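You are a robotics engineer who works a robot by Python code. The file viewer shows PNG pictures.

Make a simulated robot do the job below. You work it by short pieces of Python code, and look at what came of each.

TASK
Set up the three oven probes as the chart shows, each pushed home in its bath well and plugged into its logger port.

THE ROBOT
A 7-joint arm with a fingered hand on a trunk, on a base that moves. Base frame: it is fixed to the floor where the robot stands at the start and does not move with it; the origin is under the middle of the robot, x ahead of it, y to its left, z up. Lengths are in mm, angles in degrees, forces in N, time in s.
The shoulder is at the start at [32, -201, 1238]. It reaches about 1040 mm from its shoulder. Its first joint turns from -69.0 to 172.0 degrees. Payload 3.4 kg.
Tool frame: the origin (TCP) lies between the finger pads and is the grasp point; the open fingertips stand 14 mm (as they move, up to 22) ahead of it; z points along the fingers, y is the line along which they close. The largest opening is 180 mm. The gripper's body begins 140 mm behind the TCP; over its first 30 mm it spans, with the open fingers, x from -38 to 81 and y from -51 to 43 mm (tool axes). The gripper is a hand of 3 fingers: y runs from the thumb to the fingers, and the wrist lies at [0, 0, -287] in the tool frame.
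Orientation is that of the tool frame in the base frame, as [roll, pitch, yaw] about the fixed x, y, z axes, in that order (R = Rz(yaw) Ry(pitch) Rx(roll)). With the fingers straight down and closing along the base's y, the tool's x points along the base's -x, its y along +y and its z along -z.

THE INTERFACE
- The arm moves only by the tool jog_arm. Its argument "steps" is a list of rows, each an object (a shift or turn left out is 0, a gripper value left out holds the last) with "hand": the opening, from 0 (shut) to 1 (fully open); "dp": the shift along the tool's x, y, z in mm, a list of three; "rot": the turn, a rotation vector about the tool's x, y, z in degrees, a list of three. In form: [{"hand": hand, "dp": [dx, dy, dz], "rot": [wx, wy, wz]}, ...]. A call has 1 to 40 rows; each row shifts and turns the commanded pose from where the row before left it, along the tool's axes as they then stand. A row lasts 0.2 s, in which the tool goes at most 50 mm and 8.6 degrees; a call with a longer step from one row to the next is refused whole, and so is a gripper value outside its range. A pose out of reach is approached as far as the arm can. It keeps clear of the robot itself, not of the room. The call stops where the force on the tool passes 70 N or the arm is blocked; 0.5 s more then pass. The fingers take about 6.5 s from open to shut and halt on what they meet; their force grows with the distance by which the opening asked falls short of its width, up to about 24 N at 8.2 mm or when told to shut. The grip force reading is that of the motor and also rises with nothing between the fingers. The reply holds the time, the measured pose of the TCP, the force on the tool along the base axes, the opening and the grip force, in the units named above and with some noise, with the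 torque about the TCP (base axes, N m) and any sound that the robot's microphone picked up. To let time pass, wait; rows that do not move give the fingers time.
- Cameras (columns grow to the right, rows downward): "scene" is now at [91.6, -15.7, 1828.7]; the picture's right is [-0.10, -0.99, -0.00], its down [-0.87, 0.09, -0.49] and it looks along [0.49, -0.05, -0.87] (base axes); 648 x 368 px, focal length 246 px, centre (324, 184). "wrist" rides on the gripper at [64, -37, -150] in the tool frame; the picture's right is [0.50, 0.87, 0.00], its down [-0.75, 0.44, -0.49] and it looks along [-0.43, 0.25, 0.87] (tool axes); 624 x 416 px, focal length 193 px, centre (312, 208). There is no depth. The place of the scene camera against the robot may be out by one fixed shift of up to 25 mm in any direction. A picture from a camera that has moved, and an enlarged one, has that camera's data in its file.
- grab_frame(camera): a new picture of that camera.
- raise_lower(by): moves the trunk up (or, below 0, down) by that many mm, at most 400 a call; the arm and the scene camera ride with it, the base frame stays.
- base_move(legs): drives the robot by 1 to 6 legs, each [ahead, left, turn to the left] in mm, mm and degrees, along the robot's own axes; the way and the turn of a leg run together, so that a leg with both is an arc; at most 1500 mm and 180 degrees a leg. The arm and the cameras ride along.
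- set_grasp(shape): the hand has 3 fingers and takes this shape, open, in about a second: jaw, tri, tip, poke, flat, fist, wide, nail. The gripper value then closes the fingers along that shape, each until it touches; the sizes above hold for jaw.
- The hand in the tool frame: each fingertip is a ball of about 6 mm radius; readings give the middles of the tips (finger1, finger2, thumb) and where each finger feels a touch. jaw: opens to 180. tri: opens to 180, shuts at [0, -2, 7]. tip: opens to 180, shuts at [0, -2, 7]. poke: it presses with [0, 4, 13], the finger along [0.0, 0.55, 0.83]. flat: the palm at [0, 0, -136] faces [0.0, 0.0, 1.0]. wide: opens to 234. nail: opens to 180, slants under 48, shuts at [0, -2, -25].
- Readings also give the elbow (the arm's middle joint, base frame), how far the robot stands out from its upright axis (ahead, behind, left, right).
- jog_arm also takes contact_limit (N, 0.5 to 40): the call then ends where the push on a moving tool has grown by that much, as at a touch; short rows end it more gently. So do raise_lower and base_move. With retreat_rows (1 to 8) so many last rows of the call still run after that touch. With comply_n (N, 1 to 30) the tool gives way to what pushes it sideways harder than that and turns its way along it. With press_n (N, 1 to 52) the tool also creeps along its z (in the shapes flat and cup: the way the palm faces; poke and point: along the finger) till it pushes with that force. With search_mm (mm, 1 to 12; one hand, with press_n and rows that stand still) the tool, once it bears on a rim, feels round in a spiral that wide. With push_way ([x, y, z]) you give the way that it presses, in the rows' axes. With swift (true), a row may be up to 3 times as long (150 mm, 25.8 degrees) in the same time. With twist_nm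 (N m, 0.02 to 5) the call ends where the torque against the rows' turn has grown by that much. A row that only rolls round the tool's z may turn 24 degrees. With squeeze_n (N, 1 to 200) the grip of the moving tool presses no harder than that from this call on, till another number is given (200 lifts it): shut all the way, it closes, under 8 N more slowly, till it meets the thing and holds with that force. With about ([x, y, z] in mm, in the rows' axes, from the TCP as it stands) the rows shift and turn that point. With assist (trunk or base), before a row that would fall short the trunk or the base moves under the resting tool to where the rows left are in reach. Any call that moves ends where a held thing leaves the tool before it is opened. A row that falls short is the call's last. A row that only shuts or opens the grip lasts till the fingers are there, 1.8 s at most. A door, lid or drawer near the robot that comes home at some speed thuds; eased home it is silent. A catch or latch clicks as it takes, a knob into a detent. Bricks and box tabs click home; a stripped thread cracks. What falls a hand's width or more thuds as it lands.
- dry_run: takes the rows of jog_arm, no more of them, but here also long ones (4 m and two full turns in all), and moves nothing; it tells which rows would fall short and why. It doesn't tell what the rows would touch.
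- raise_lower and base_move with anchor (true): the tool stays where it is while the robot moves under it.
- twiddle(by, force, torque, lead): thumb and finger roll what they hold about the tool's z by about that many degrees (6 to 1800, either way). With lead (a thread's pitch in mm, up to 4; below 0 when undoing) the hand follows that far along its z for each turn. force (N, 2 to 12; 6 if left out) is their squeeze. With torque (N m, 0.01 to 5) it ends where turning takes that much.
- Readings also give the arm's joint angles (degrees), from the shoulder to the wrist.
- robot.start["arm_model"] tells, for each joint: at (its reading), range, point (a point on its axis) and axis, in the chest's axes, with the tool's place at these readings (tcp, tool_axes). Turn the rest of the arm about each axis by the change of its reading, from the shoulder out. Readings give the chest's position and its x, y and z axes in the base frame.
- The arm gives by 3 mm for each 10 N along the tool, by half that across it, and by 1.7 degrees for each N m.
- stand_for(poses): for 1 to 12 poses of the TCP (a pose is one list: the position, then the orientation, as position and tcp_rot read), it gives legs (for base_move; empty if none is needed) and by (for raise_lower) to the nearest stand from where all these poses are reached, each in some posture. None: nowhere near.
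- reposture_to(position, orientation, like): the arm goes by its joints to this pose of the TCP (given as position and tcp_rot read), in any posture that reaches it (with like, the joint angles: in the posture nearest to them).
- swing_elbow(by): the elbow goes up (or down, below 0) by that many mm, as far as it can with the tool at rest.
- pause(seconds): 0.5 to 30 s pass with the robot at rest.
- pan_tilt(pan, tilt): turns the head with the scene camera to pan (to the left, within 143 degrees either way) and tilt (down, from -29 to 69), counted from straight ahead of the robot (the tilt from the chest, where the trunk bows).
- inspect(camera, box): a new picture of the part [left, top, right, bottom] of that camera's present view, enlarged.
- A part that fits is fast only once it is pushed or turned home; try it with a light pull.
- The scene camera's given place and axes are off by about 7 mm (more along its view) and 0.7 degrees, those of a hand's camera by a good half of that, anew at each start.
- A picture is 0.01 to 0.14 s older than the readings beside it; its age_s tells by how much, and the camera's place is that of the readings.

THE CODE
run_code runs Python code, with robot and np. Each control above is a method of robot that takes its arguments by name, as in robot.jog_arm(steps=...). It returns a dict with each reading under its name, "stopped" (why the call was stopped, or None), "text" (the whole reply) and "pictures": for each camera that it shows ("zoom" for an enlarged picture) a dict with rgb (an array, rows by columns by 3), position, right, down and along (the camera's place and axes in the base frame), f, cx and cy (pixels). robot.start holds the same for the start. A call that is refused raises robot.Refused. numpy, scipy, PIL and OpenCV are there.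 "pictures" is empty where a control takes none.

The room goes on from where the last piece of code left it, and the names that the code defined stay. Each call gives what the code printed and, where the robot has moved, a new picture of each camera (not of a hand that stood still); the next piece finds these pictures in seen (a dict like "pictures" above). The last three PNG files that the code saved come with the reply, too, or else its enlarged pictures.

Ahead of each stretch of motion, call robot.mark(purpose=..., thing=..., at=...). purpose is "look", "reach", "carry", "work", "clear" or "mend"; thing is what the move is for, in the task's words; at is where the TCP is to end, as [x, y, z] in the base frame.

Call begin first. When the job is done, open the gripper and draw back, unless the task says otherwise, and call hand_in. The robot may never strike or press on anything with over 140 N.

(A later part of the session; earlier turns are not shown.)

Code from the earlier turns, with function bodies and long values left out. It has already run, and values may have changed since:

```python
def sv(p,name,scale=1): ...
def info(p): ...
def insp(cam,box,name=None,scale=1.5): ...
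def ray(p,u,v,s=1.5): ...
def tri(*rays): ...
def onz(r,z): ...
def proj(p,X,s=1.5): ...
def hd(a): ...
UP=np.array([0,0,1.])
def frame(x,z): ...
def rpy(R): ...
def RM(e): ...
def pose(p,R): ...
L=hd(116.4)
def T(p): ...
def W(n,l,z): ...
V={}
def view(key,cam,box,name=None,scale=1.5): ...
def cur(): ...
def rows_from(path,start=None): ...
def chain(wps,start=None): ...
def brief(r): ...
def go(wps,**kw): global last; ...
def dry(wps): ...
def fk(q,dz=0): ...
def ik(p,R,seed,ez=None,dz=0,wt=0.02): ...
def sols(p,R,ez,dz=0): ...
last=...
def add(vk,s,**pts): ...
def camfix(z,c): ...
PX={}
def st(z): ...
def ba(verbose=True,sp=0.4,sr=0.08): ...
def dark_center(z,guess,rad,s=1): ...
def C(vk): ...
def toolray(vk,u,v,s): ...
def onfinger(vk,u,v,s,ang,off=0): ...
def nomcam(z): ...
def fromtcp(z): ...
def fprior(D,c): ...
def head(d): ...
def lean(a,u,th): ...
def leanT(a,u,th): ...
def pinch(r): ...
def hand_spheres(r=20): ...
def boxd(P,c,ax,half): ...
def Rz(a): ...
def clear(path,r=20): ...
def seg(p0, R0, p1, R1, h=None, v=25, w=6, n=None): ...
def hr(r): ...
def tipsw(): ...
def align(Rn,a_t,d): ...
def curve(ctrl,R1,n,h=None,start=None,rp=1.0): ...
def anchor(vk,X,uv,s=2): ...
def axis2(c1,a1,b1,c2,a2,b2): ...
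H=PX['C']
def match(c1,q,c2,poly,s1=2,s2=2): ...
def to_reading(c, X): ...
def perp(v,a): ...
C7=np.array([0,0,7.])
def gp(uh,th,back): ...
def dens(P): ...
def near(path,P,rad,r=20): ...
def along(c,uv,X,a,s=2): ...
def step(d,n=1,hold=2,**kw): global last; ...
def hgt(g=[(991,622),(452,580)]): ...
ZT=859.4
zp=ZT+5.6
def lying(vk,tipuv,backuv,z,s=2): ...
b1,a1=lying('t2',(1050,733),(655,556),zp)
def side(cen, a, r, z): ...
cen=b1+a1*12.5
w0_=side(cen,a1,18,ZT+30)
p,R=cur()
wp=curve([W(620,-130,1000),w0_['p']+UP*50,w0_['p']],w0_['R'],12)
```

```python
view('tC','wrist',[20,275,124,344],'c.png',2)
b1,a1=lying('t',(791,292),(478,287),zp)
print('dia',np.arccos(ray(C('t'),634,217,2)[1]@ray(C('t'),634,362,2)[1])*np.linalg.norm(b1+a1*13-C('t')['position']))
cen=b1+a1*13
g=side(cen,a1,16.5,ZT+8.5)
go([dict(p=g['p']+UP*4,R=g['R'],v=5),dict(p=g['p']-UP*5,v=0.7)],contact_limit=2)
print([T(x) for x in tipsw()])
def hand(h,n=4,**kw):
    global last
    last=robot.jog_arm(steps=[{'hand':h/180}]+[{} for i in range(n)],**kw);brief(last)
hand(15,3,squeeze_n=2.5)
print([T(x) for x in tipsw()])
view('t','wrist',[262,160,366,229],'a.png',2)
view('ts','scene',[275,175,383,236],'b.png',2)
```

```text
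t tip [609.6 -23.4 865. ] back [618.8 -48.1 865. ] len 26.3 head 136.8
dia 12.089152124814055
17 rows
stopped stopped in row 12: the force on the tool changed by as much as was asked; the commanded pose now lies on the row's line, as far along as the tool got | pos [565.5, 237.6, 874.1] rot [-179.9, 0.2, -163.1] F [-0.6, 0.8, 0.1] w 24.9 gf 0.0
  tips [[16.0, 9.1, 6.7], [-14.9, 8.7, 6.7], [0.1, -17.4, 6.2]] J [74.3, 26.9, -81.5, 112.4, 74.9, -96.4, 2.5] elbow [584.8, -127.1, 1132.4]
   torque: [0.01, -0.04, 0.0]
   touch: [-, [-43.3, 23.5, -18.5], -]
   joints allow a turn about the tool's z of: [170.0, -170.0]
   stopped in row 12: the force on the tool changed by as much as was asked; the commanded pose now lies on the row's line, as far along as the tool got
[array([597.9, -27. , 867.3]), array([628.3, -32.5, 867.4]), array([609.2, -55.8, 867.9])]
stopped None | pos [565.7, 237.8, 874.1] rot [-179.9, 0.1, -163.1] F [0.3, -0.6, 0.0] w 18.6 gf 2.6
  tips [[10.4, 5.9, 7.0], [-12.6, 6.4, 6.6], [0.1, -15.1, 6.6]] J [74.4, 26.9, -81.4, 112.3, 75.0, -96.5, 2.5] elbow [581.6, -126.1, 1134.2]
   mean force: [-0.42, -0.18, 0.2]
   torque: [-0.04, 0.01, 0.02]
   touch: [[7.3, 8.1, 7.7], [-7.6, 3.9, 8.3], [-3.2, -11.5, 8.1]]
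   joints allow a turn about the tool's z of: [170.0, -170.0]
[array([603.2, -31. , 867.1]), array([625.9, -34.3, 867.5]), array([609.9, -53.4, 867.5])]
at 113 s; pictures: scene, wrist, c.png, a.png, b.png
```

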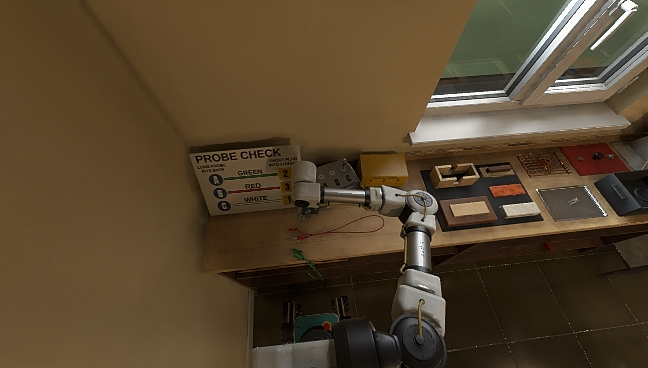

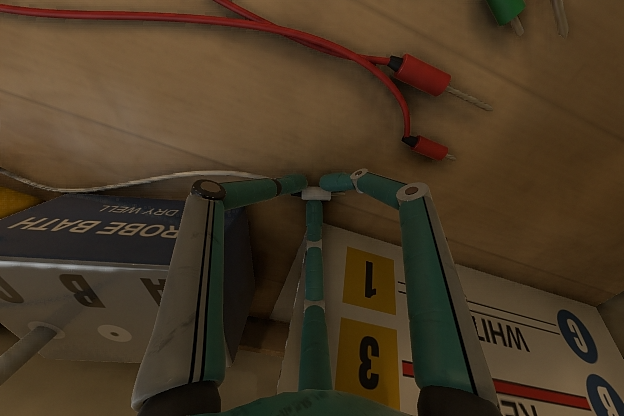

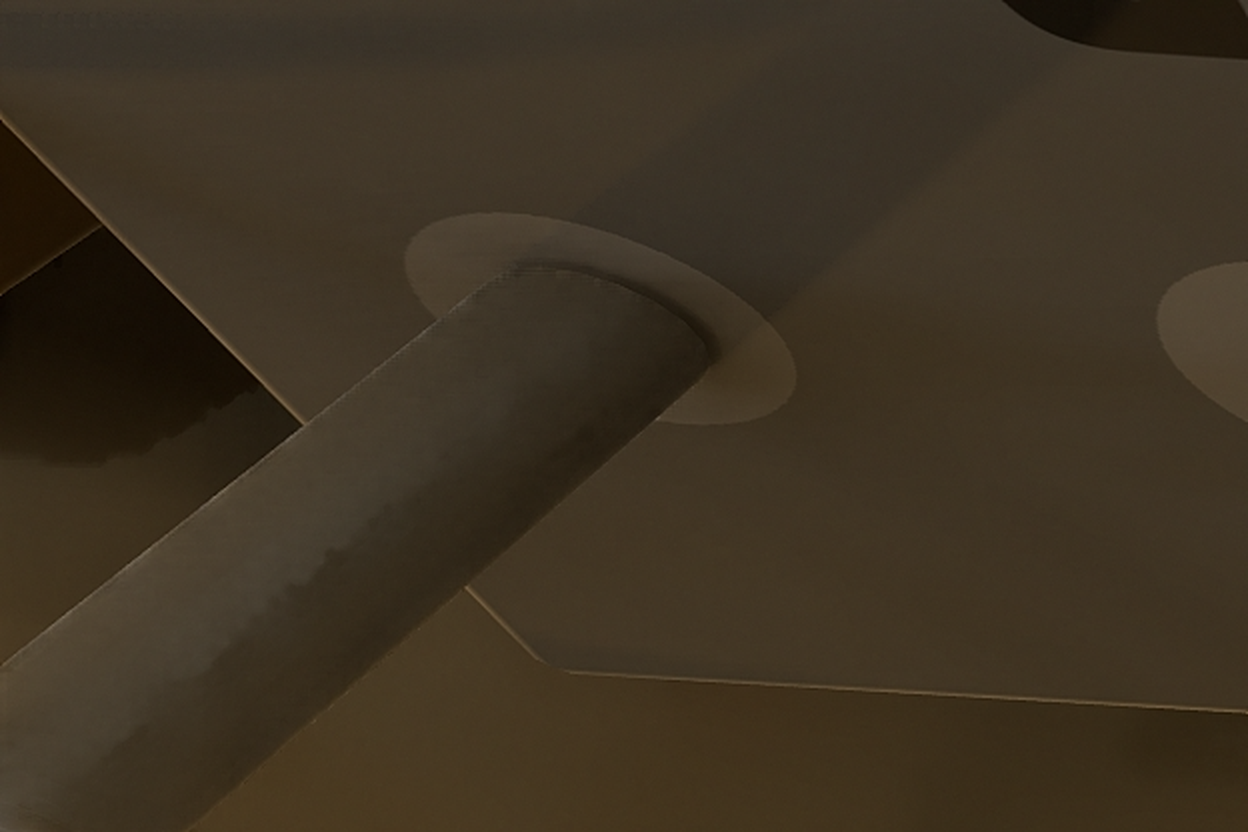

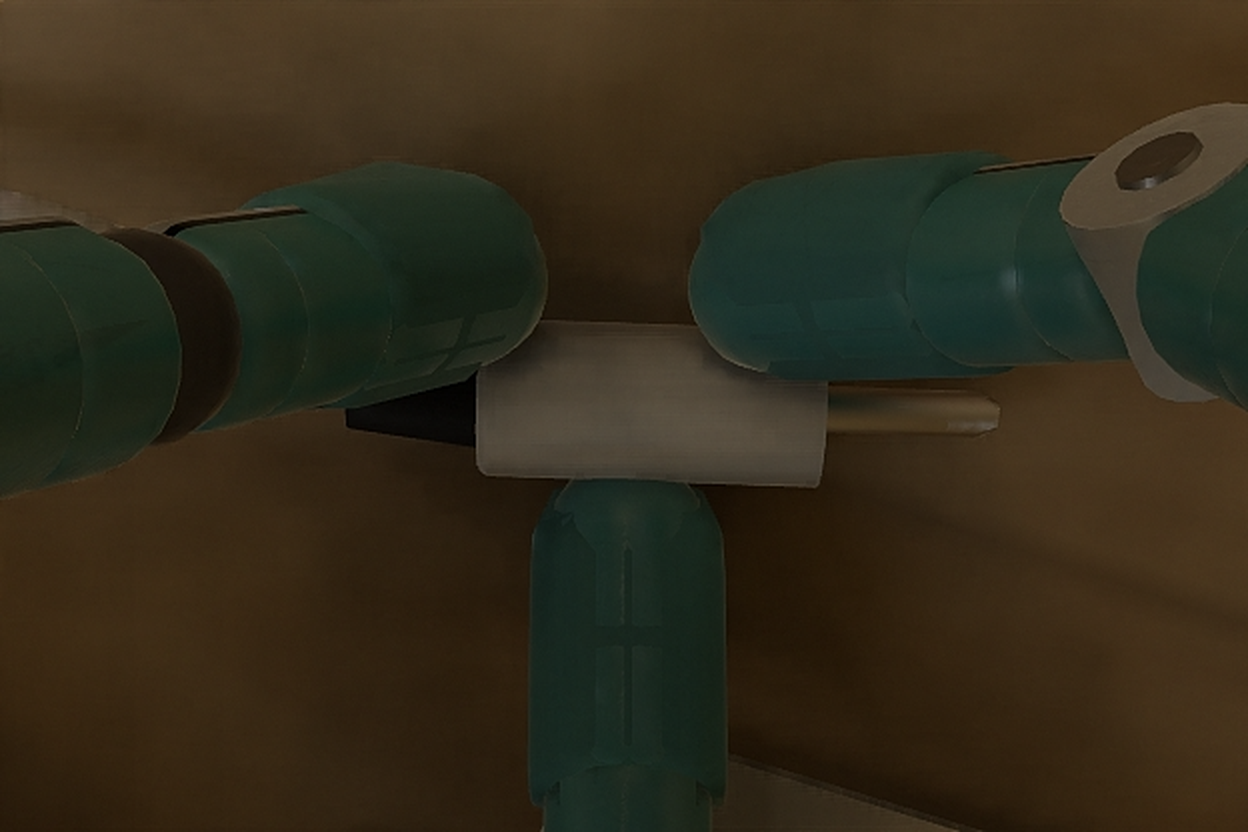

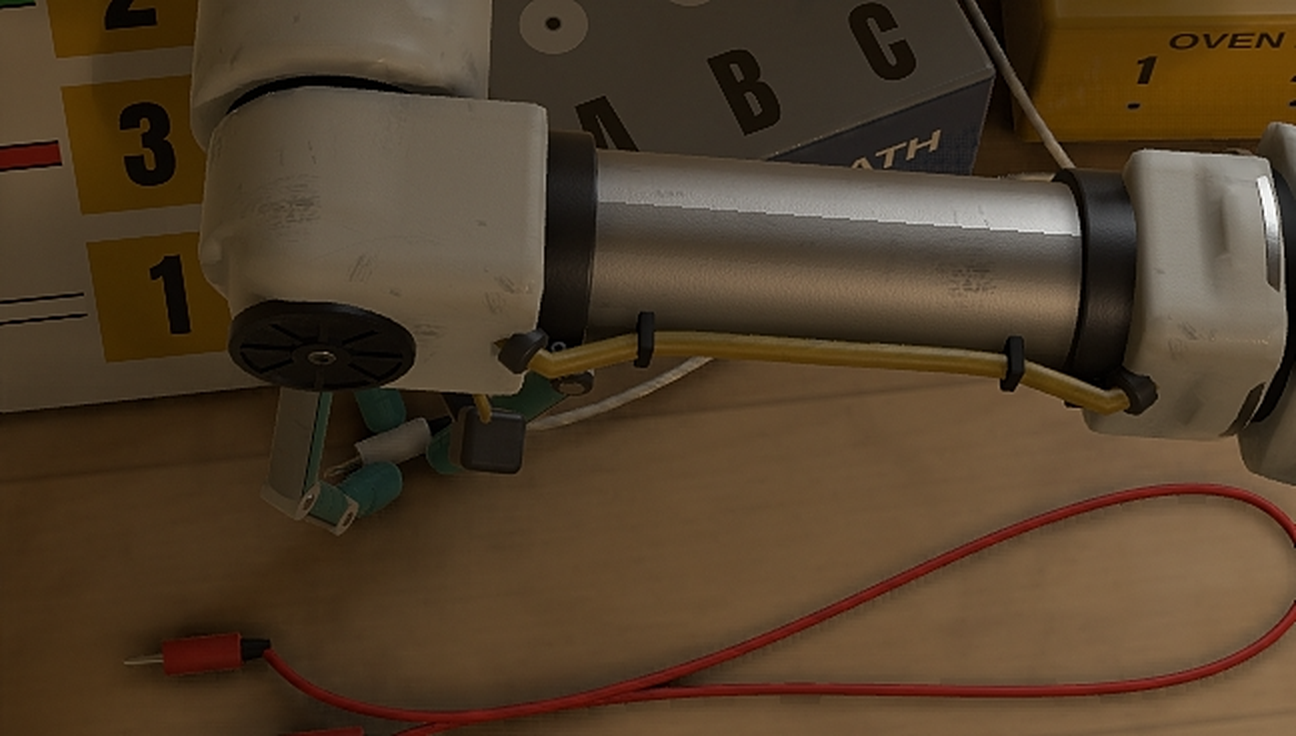

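```python
def hand_spheres(r=20):
    S=[]
    for a in (30,150,-90):
        e=hd(a); J=[(r,7,7),(r+24,-22,9),(62+(r-17)*.45,-70,11),(35,-140,11)]
        for A,B in zip(J[:-1],J[1:]):
            for t in np.linspace(0,1,5):
                q=np.array(A)*(1-t)+np.array(B)*t; S.append([*(e*q[0]+UP*q[1]),q[2]])
    S+=[[0,0,-165,50],[0,0,-210,42],[0,0,-250,50],[0,0,-290,75],[64,-37,-160,24]]
    return np.array(S)
p,R=cur()
g=side(W(620,-320,0),hd(21),15,ZT+8.5+20)
robot.mark(purpose='carry',thing='white plug',at=(g['p']-UP*20).tolist())
wp=curve([W(570,-50,915),W(545,-200,915),W(545,-330,905),g['p']],g['R'],24,rp=0.9)
print(clear(chain(wp),15))
go(wp)
view('t','wrist',[200,120,440,330],'a.png',2)
view('ts','scene',[300,160,430,240],'b.png',2)
```

```text
{'table': (4.4, 0, 0), 'bath': (10.1, 5, 23), 'logger': (31.0, 23, 9), 'wall': (134.6, 23, 48), 'chart': (10.0, 0, 19)}
24 rows
stopped None | pos [694.3, -7.7, 894.3] rot [-179.6, -0.4, 81.1] F [0.4, 0.1, 0.4] w 18.2 gf 2.2
  tips [[10.4, 5.9, 7.0], [-11.2, 6.7, 7.1], [0.1, -15.1, 6.6]] J [65.9, 59.0, -66.5, 117.1, 78.5, -96.3, 89.4] elbow [536.2, -338.0, 1148.1]
   torque: [0.02, -0.01, 0.0]
   touch: [[7.6, 8.1, 8.4], [-8.1, 4.2, 8.2], [-3.0, -11.7, 7.8]]
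   joints allow a turn about the tool's z of: [80.0, -260.0]
at 118 s; pictures: scene, wrist, a.png, b.png
```

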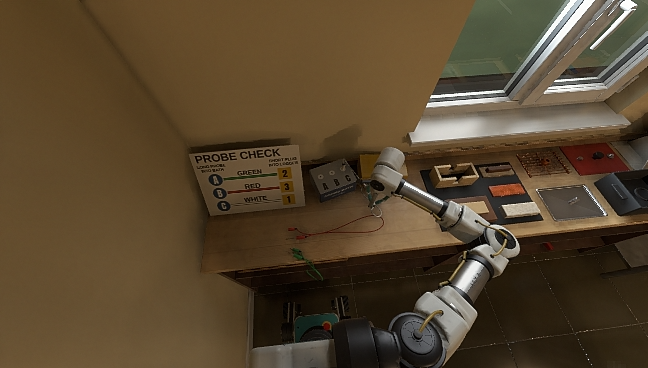

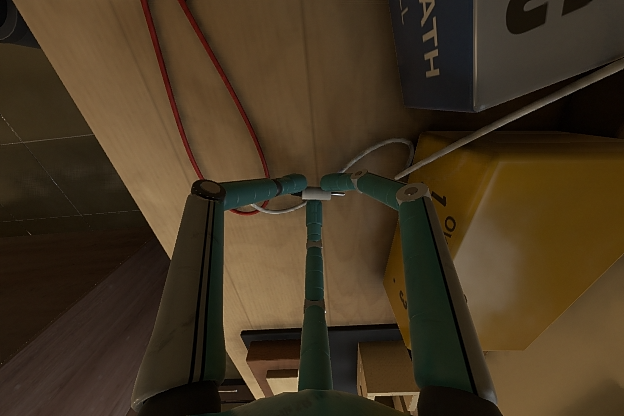

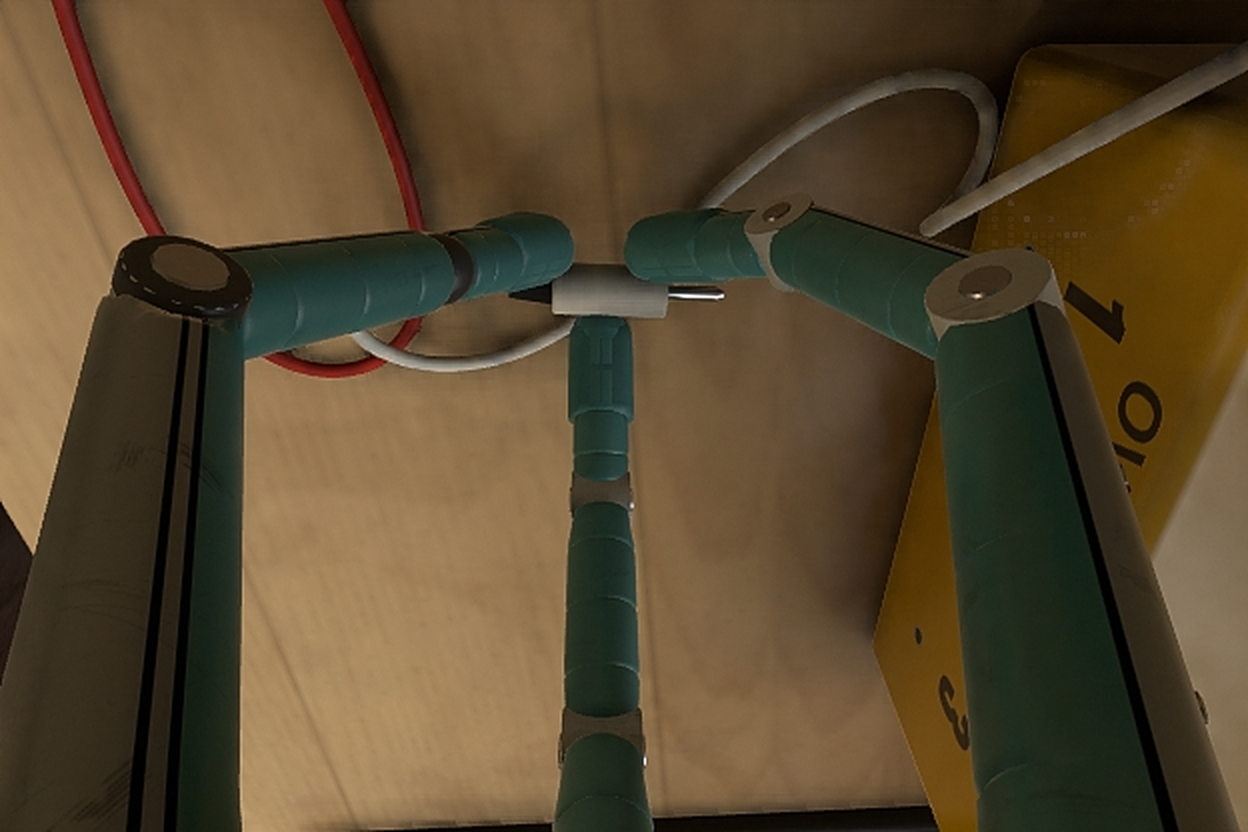

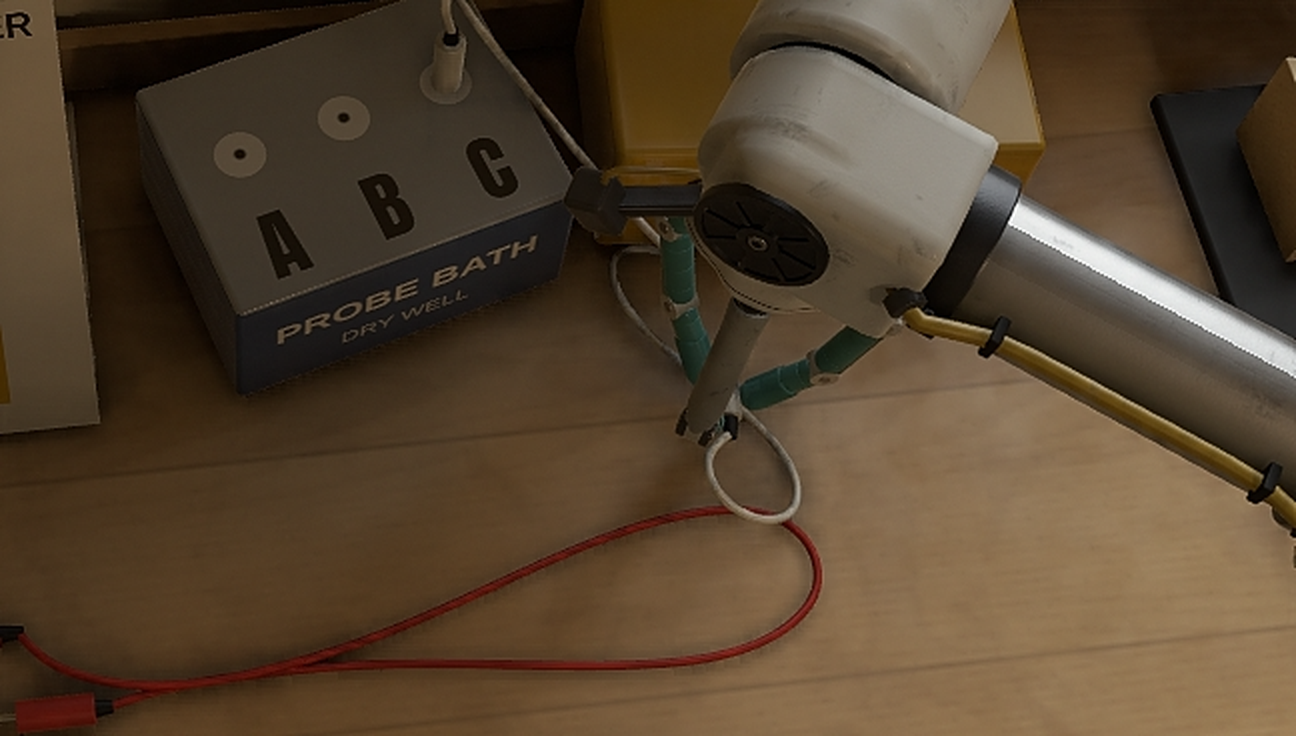

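```python
g=side(W(612,-250,0),hd(21),15,867.4)
robot.mark(purpose='carry',thing='white plug',at=g['p'].tolist())
go([dict(p=g['p']+UP*14-L*10,R=g['R'],v=12),dict(p=g['p']+UP*4,n=2),dict(p=g['p']+UP*0.3,n=3)])
view('t','wrist',[200,120,440,330],'a.png',2)
view('ts','scene',[300,160,430,240],'b.png',2)
```

```text
10 rows
stopped None | pos [657.3, 52.8, 874.2] rot [-179.8, 0.1, 80.5] F [-0.5, 0.7, 0.4] w 18.2 gf 2.6
  tips [[10.4, 5.9, 7.0], [-11.2, 6.7, 7.1], [0.1, -15.1, 6.6]] J [65.7, 51.8, -69.7, 118.9, 75.3, -97.0, 98.6] elbow [553.9, -294.3, 1132.2]
   torque: [-0.02, -0.04, 0.0]
   touch: [[7.9, 8.2, 8.4], [-7.0, 4.3, 8.3], [-3.2, -11.5, 7.8]]
   joints allow a turn about the tool's z of: [70.0, -270.0]
at 121 s; pictures: scene, wrist, a.png, b.png
```

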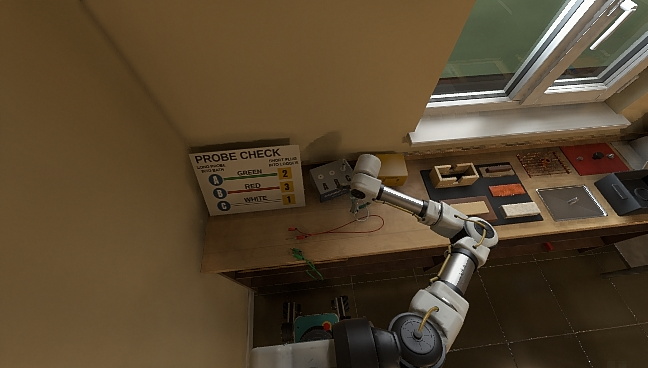

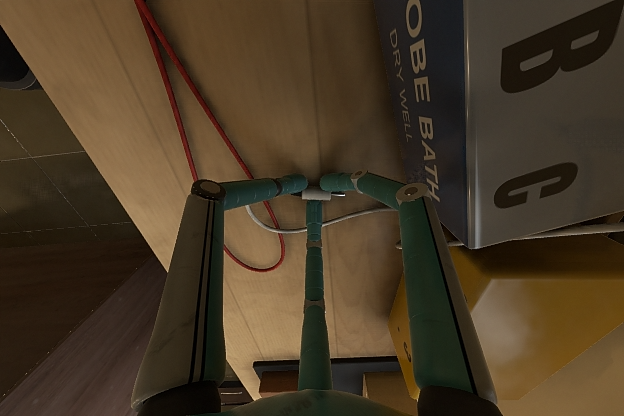

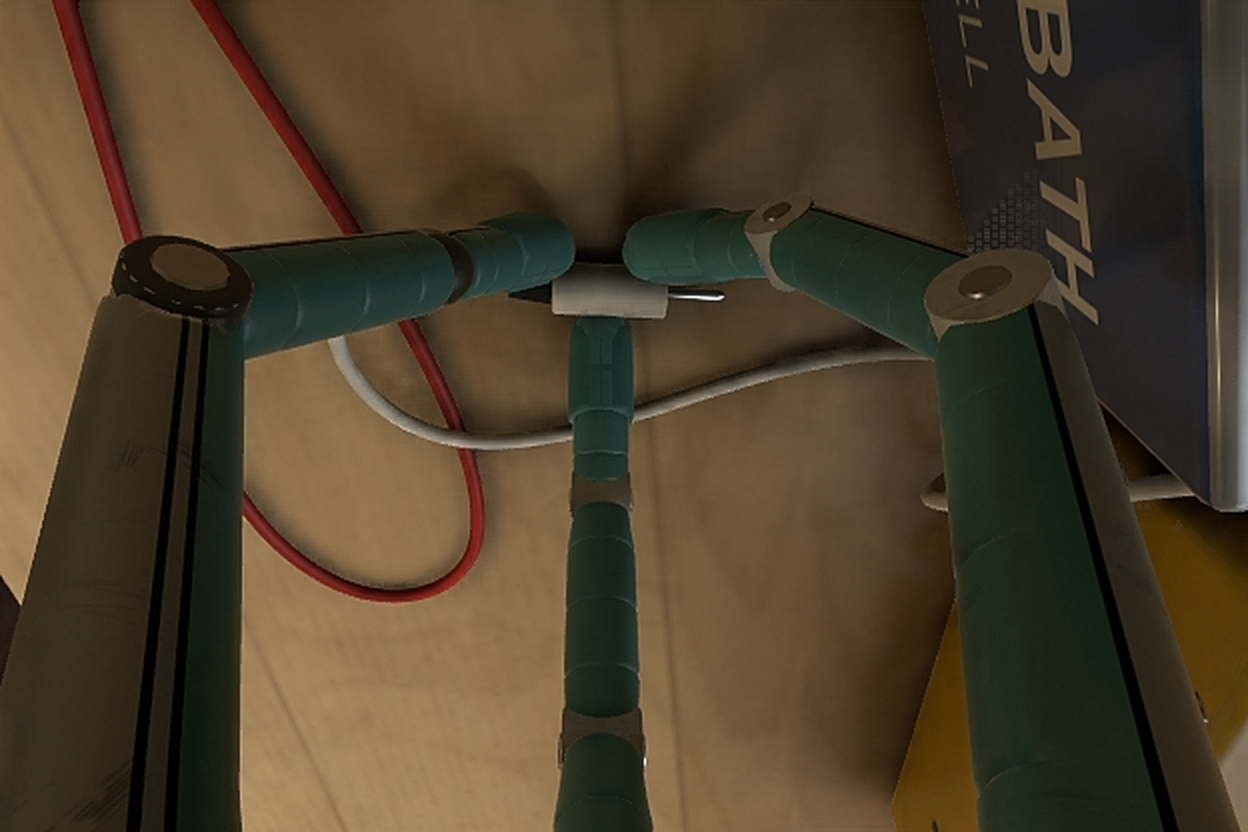

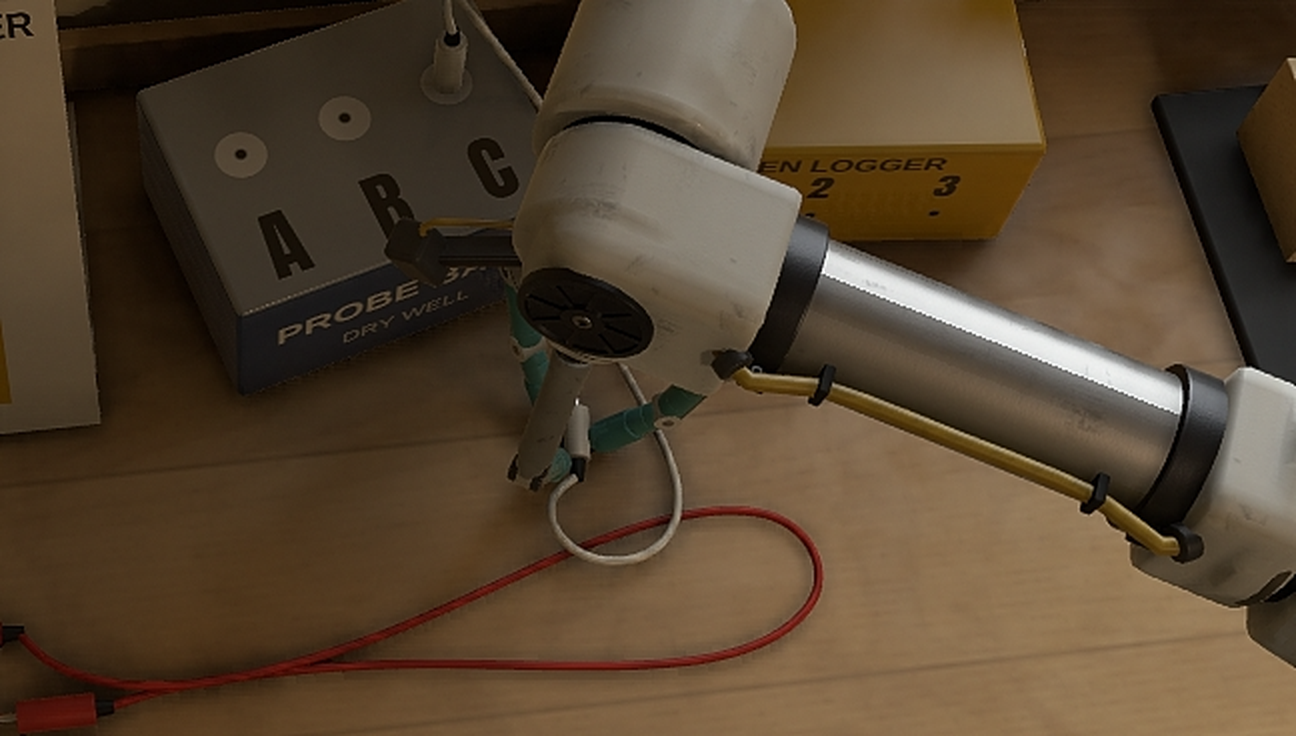

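```python
TH=57
hand(26,3)
view('t','wrist',[200,120,440,330],'a.png',2)
p,R=cur()
Rl=leanT(hd(28),UP,TH);pe=W(606,-250,ZT+9+24)-Rl@pinch(18)
robot.mark(purpose='reach',thing='white plug',at=(pe-UP*24).tolist())
wp=[dict(p=p+UP*14,R=R,n=2)]+curve([p+UP*32,pe],Rl,12,start=(p+UP*14,R))
print(clear(chain(wp),19))
go(wp)
view('t2','wrist',[230,60,440,270],'b.png',2)
view('ts','scene',[300,160,430,240],'c.png',2)
```

```text
stopped None | pos [657.4, 52.7, 873.9] rot [-179.8, 0.1, 80.5] F [-0.2, 0.4, 0.3] w 27.3 gf 0.0
  tips [[16.4, 10.1, 6.1], [-16.9, 10.0, 6.3], [0.1, -19.2, 7.0]] J [65.7, 51.8, -69.7, 118.9, 75.3, -97.0, 98.6] elbow [553.9, -294.3, 1132.2]
   mean force: [-0.04, -0.15, -0.05]
   torque: [0.02, 0.0, -0.01]
   joints allow a turn about the tool's z of: [70.0, -270.0]
{'table': (7.4, 0, 0), 'bath': (7.1, 0, 9), 'logger': (62.0, 0, 9), 'wall': (141.6, 0, 48), 'chart': (122.7, 1, 49)}
14 rows
stopped None | pos [655.0, 44.3, 905.4] rot [141.5, -46.3, 75.6] F [-0.5, 0.3, 0.0] w 27.3 gf 0.1
  tips [[16.8, 10.6, 7.2], [-16.9, 10.0, 6.3], [0.1, -19.2, 7.0]] J [59.1, 71.9, -107.2, 141.0, -18.2, -69.1, 159.5] elbow [475.2, -415.4, 1149.5]
   torque: [0.01, 0.01, 0.01]
   joints allow a turn about the tool's z of: [20.0, -340.0]
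at 126 s; pictures: scene, wrist, a.png, b.png, c.png
```

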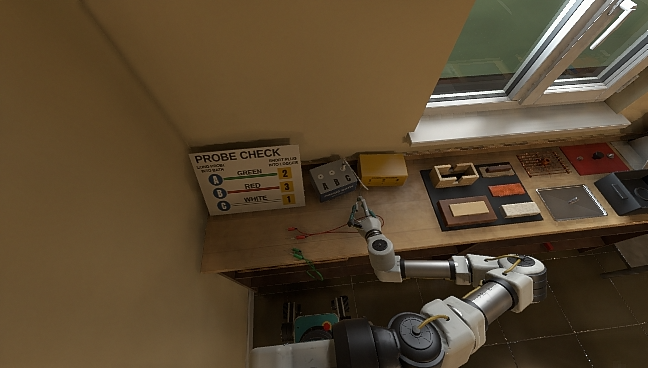

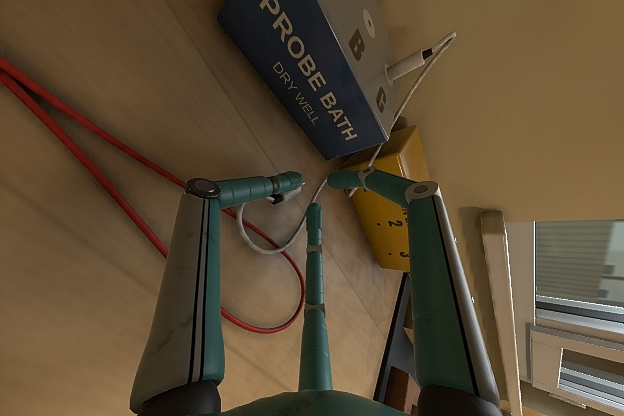

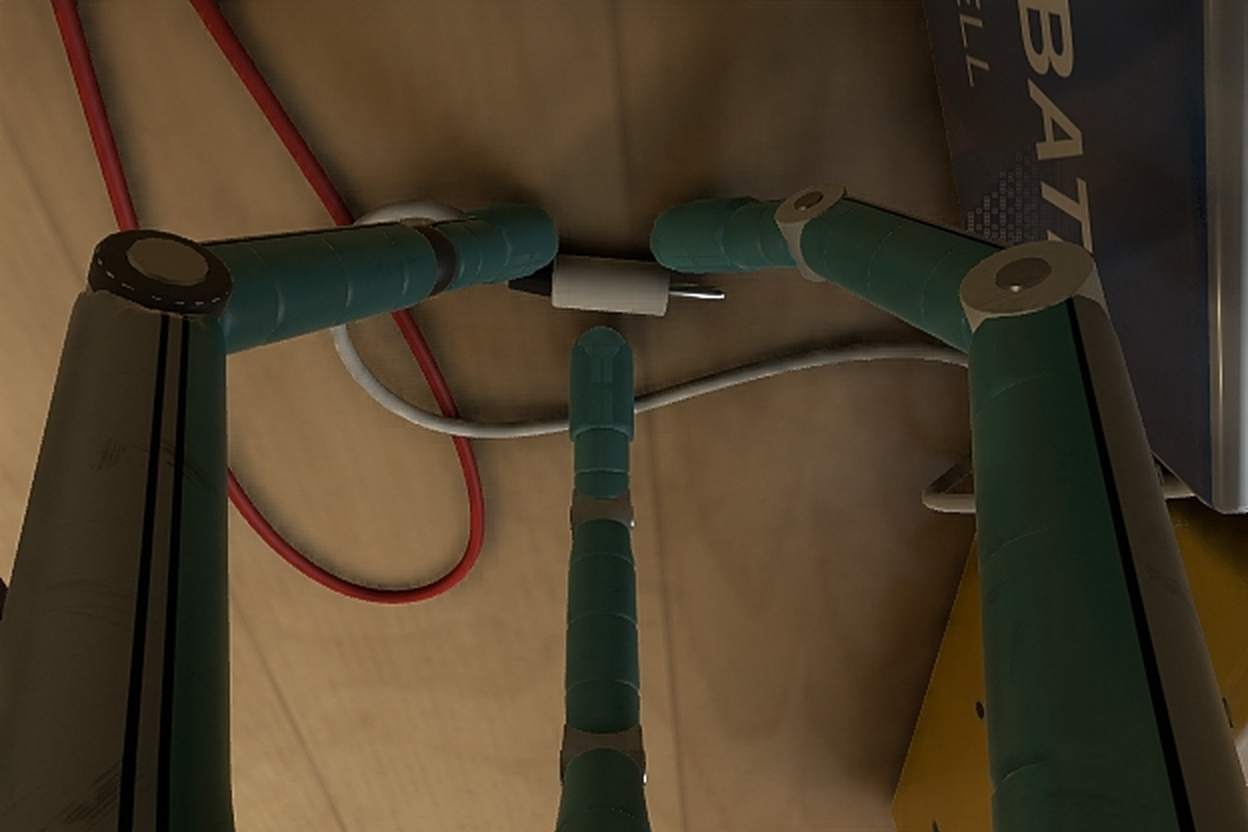

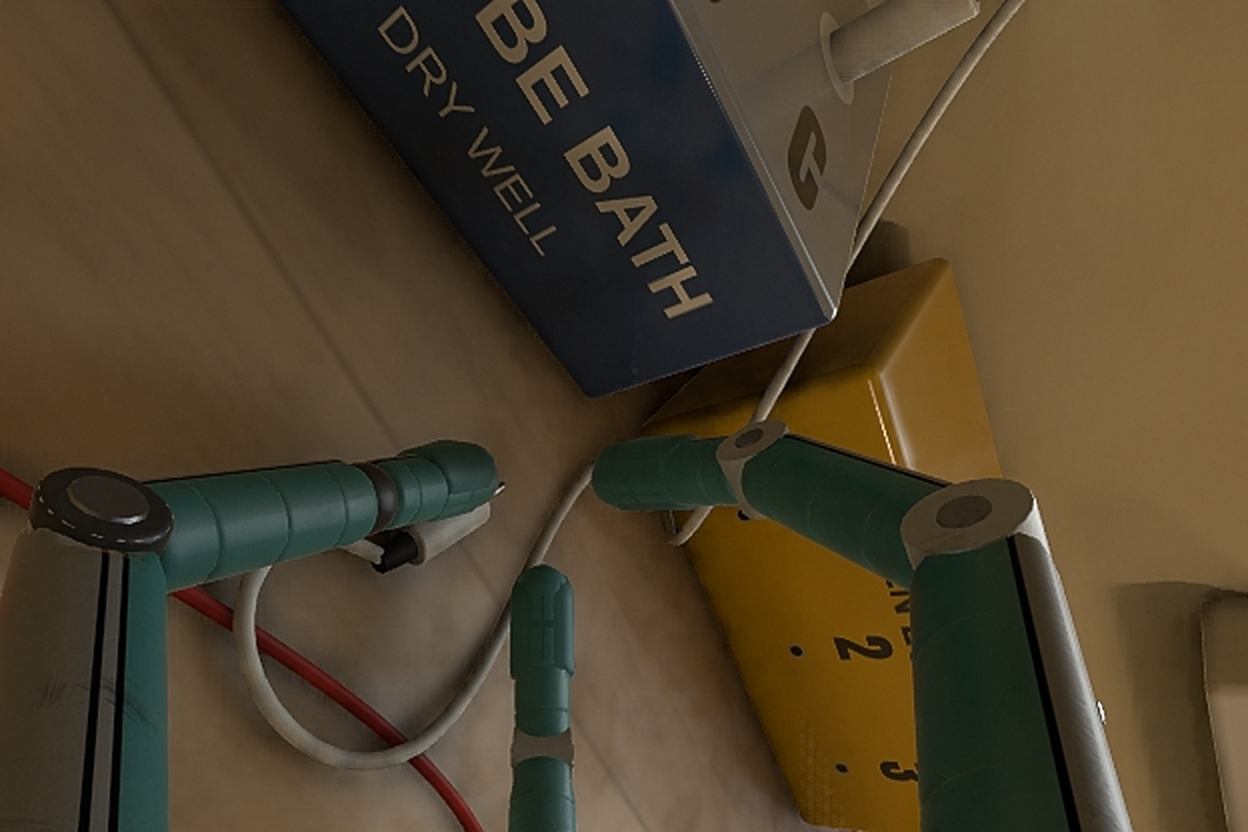

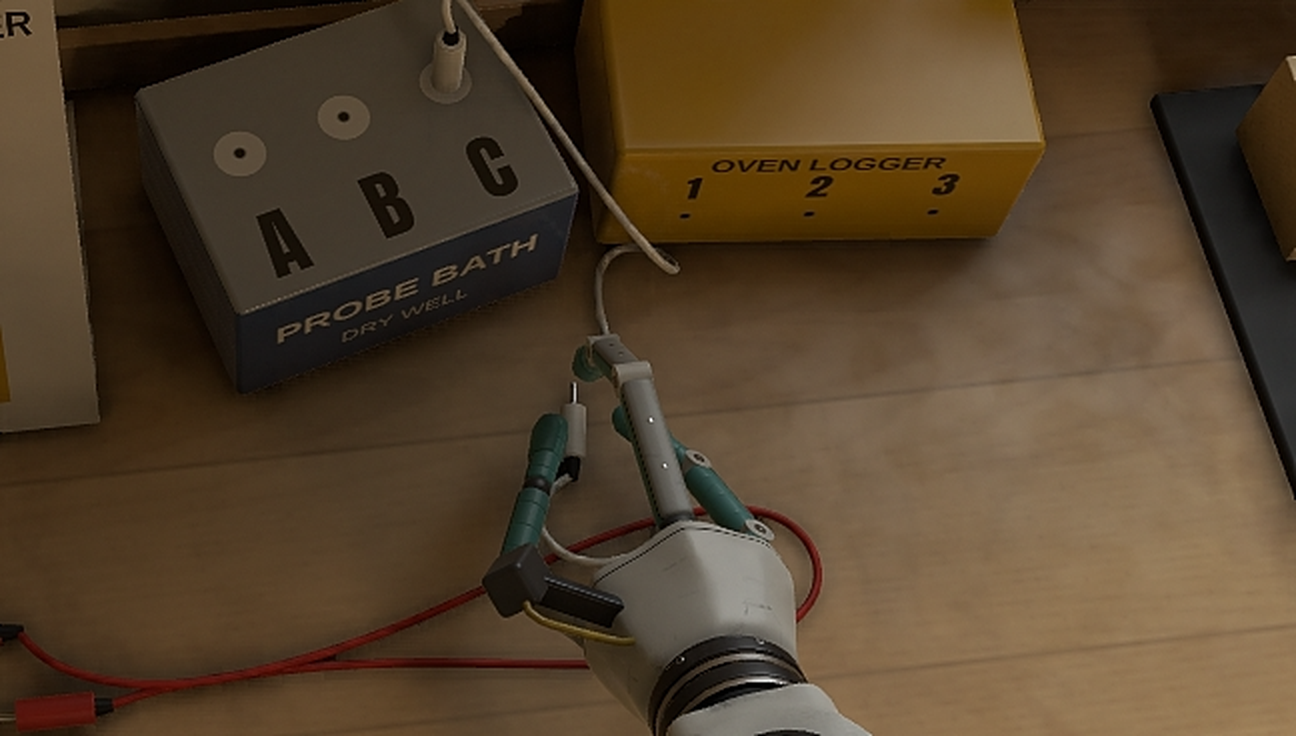

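```python
view('t3','wrist',[250,160,354,229],'a.png',2)
view('ts3','scene',[325,170,433,231],'b.png',2)
view('wP','wrist',[335,170,439,270],'c.png',2)
for k in ('p2','p3'):
    q=dark_center(V['wP'],proj(C('wP'),PX[k],2),24,2);print(k,proj(C('wP'),PX[k],2),q);add('wP',2,**{k:q})
s=ba(False,0.8,0.12);print({k:T(PX[k]) for k in ('p1','p2','p3')})
for q in [(810,335),(762,415),(705,513),(680,542)]:
    X,e=match(C('t2'),q,C('ts'),[(560,135),(600,190),(640,243),(665,268),(677,270)]);print(q,T(X-PX['p1']),e)
```

```text
p2 [557.9 448.1] (np.float64(553.7157894736843), np.float64(451.9894736842105))
p3 [653.7 695.8] (np.float64(648.6438356164383), np.float64(698.6438356164383))
cost 20.347736766004257 {'wrist': array([-1.19,  2.44, -0.68, -0.01, -0.42, -0.09]), 'scene': array([ 8.65, -7.48,  3.79,  0.33,  0.61, -0.34])} [0.64 0.59 1.06 0.11 0.11 0.16 4.04 6.88 2.55 0.36 0.22 0.19]
{'p1': array([ 710.7, -316.1,  889.1]), 'p2': array([ 705.4, -375.8,  889.1]), 'p3': array([ 700. , -435.5,  889.1])}
(810, 335) [ 8.5 51.5 38.9] 0.3
(762, 415) [-6.7 37.1 23.1] 0.2
(705, 513) [-23.4  16.1   0.7] 0.2
(680, 542) [-17.6   4.3 -16.8] 0.9
at 126 s; pictures: a.png, b.png, c.png
```

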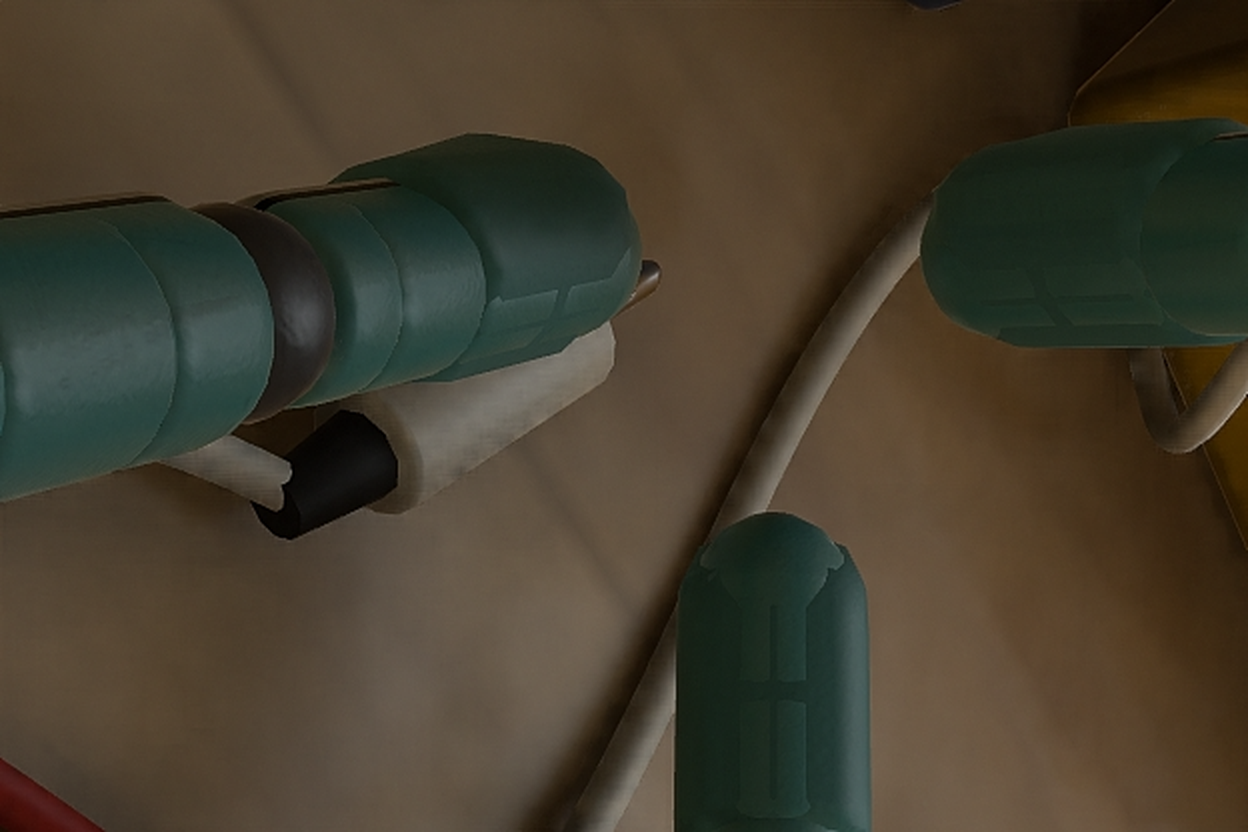

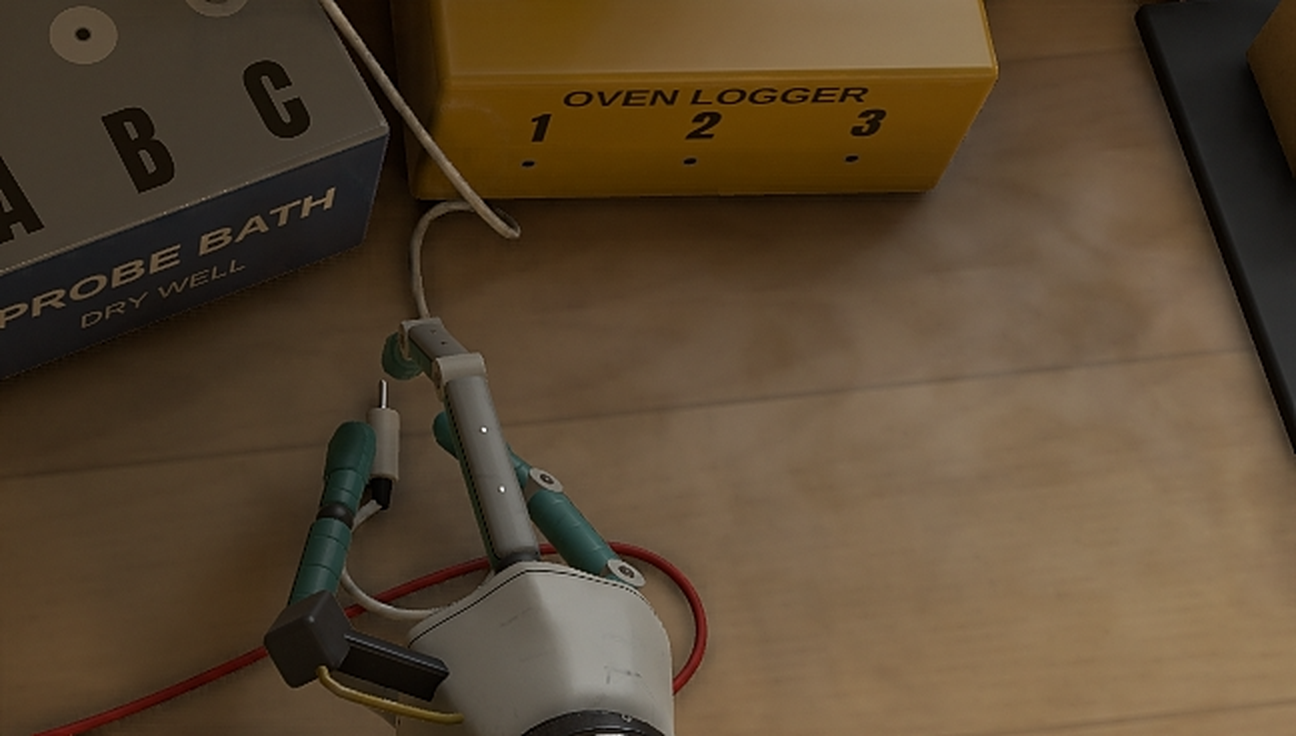

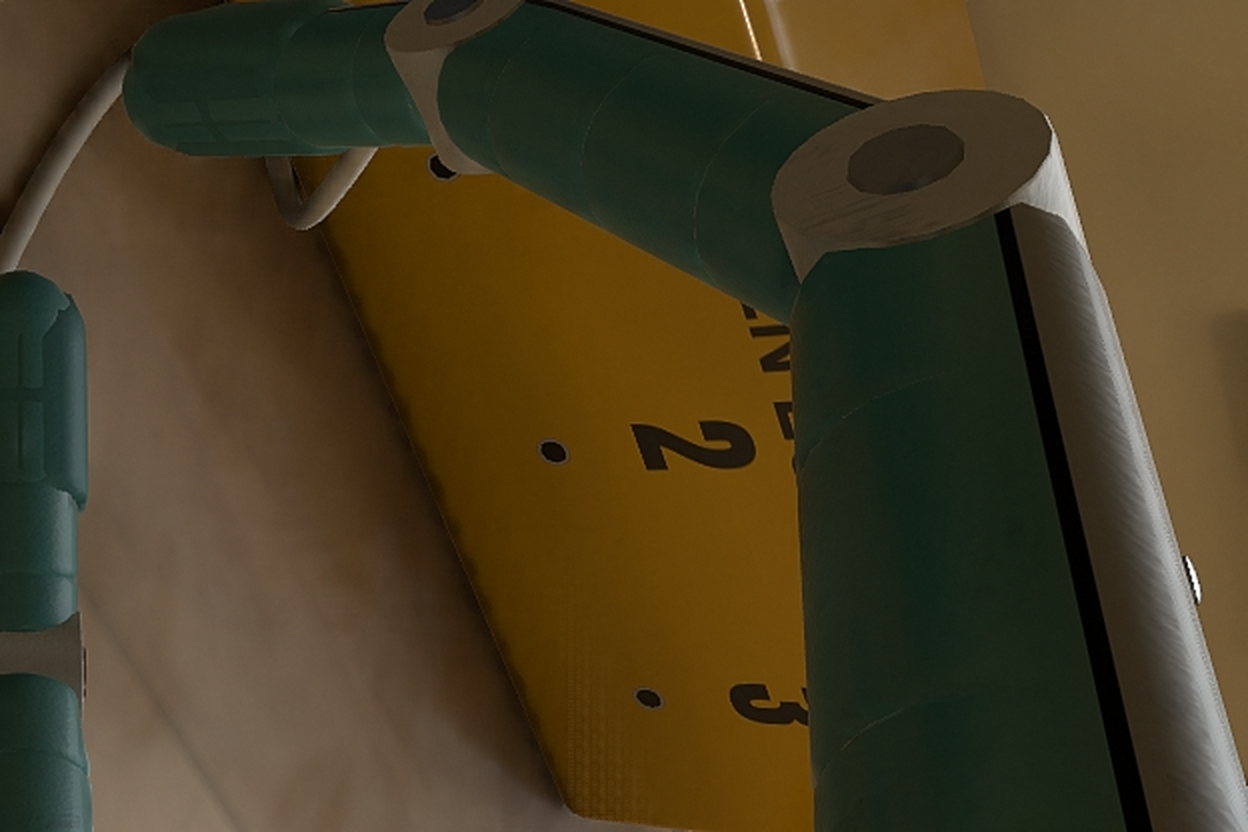

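```python
add('wP',2,p1=(442,167));s=ba(False,0.8,0.12)
ZT=859.0;zp=ZT+6
b1,a1=lying('t3',(654,269),(372,451),zp);b2,a2=lying('ts3',(383,379),(384,480),zp)
a=hd((head(a1)+head(a2))/2);TH=58
Rl=leanT(a,UP,TH);pin=b1+a*7.5;pin[2]=ZT+8.8
tg=pin-Rl@pinch(17)
AP=hd(head(PX['p1']-PX['p3'])-90);print(head(AP))
wp=[dict(p=tg+UP*14,R=Rl,h=23/180,n=4),dict(p=tg+UP*3.5,v=4),dict(p=tg-UP*4,v=0.6)]
dry(wp+[dict(p=PX['p1']-AP*50+UP*12),dict(p=PX['p1']-AP*20+UP*12)])
print(ik(tg,Rl,last['joint angles']))
```

```text
cost 20.434077582728627 {'wrist': array([-1.17,  2.45, -0.75, -0.01, -0.43, -0.08]), 'scene': array([ 8.63, -7.64,  3.83,  0.33,  0.61, -0.34])} [0.63 0.59 1.01 0.11 0.11 0.15 4.02 6.87 2.52 0.36 0.22 0.19]
t3 tip [ 640.9 -252.8  865. ] back [ 602.6 -245.8  865. ] len 39.0 head 16.1
ts3 tip [ 643.6 -252.3  865. ] back [ 604.2 -245.6  865. ] len 40.0 head 16.7
21.331227977083003
every row is in reach
fingertips at the last pose, as now bent (base frame): [[773.0, 30.0, 913.0], [763.0, 10.0, 888.0], [754.0, 42.0, 888.0]]
(array([  55. ,   61.1, -106.1,  136.9,  -17.7,  -85.9,  167. ]), np.float64(0.0038923281830964985), array([ 286.6, -548.9, 1101.8]))
at 126 s; pictures: scene, wrist
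```

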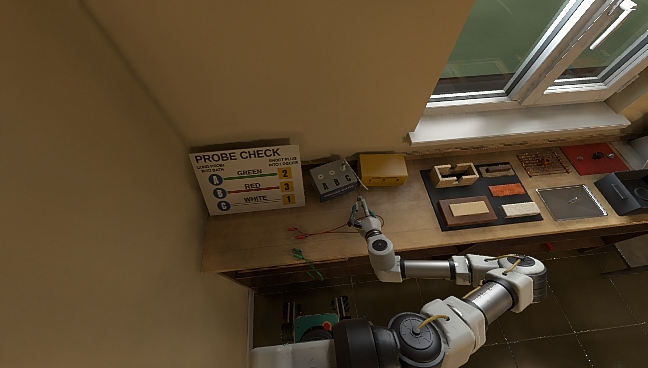

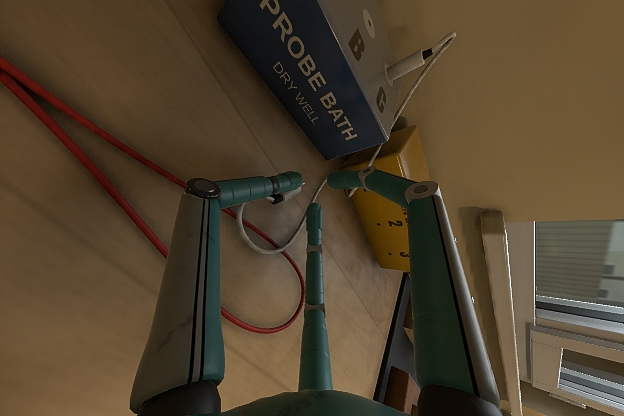

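```python
go(wp[:1])
go(wp[1:],contact_limit=2.5)
print([T(x) for x in tipsw()],T(pin))
view('t','wrist',[260,145,364,214],'a.png',2)
view('ts','scene',[325,170,433,231],'b.png',2)
```

```text
4 rows
stopped None | pos [654.4, 48.9, 892.6] rot [141.4, -47.4, 63.8] F [-0.3, -0.1, -0.6] w 22.7 gf 0.1
  tips [[14.9, 8.8, 7.1], [-15.2, 8.4, 6.6], [0.4, -17.7, 6.9]] J [53.2, 61.0, -102.8, 138.9, -16.9, -87.7, 164.6] elbow [499.4, -365.9, 1096.7]
   torque: [-0.01, -0.03, -0.02]
   joints allow a turn about the tool's z of: [100.0, -360.0]
16 rows
stopped stopped in row 13: the force on the tool changed by as much as was asked; the commanded pose now lies on the row's line, as far along as the tool got | pos [654.4, 49.8, 878.0] rot [141.6, -47.3, 63.8] F [-0.2, 0.6, 2.4] w 22.7 gf 0.0
  tips [[14.9, 8.8, 7.1], [-15.2, 8.4, 6.6], [0.4, -17.7, 6.9]] J [41.5, 59.9, -91.4, 136.9, -19.4, -85.9, 159.9] elbow [477.7, -369.5, 1066.4]
   torque: [-0.09, -0.02, 0.03]
   touch: [-, -, [-3.9, -19.0, 15.1]]
   joints allow a turn about the tool's z of: [100.0, -360.0]
   stopped in row 13: the force on the tool changed by as much as was asked; the commanded pose now lies on the row's line, as far along as the tool got
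[array([ 623.2, -249.2,  888.9]), array([ 606.6, -261.1,  866.9]), array([ 612.3, -231.3,  867.2])] [ 609.9 -247.1  867.8]
at 130 s; pictures: scene, wrist, a.png, b.png
```

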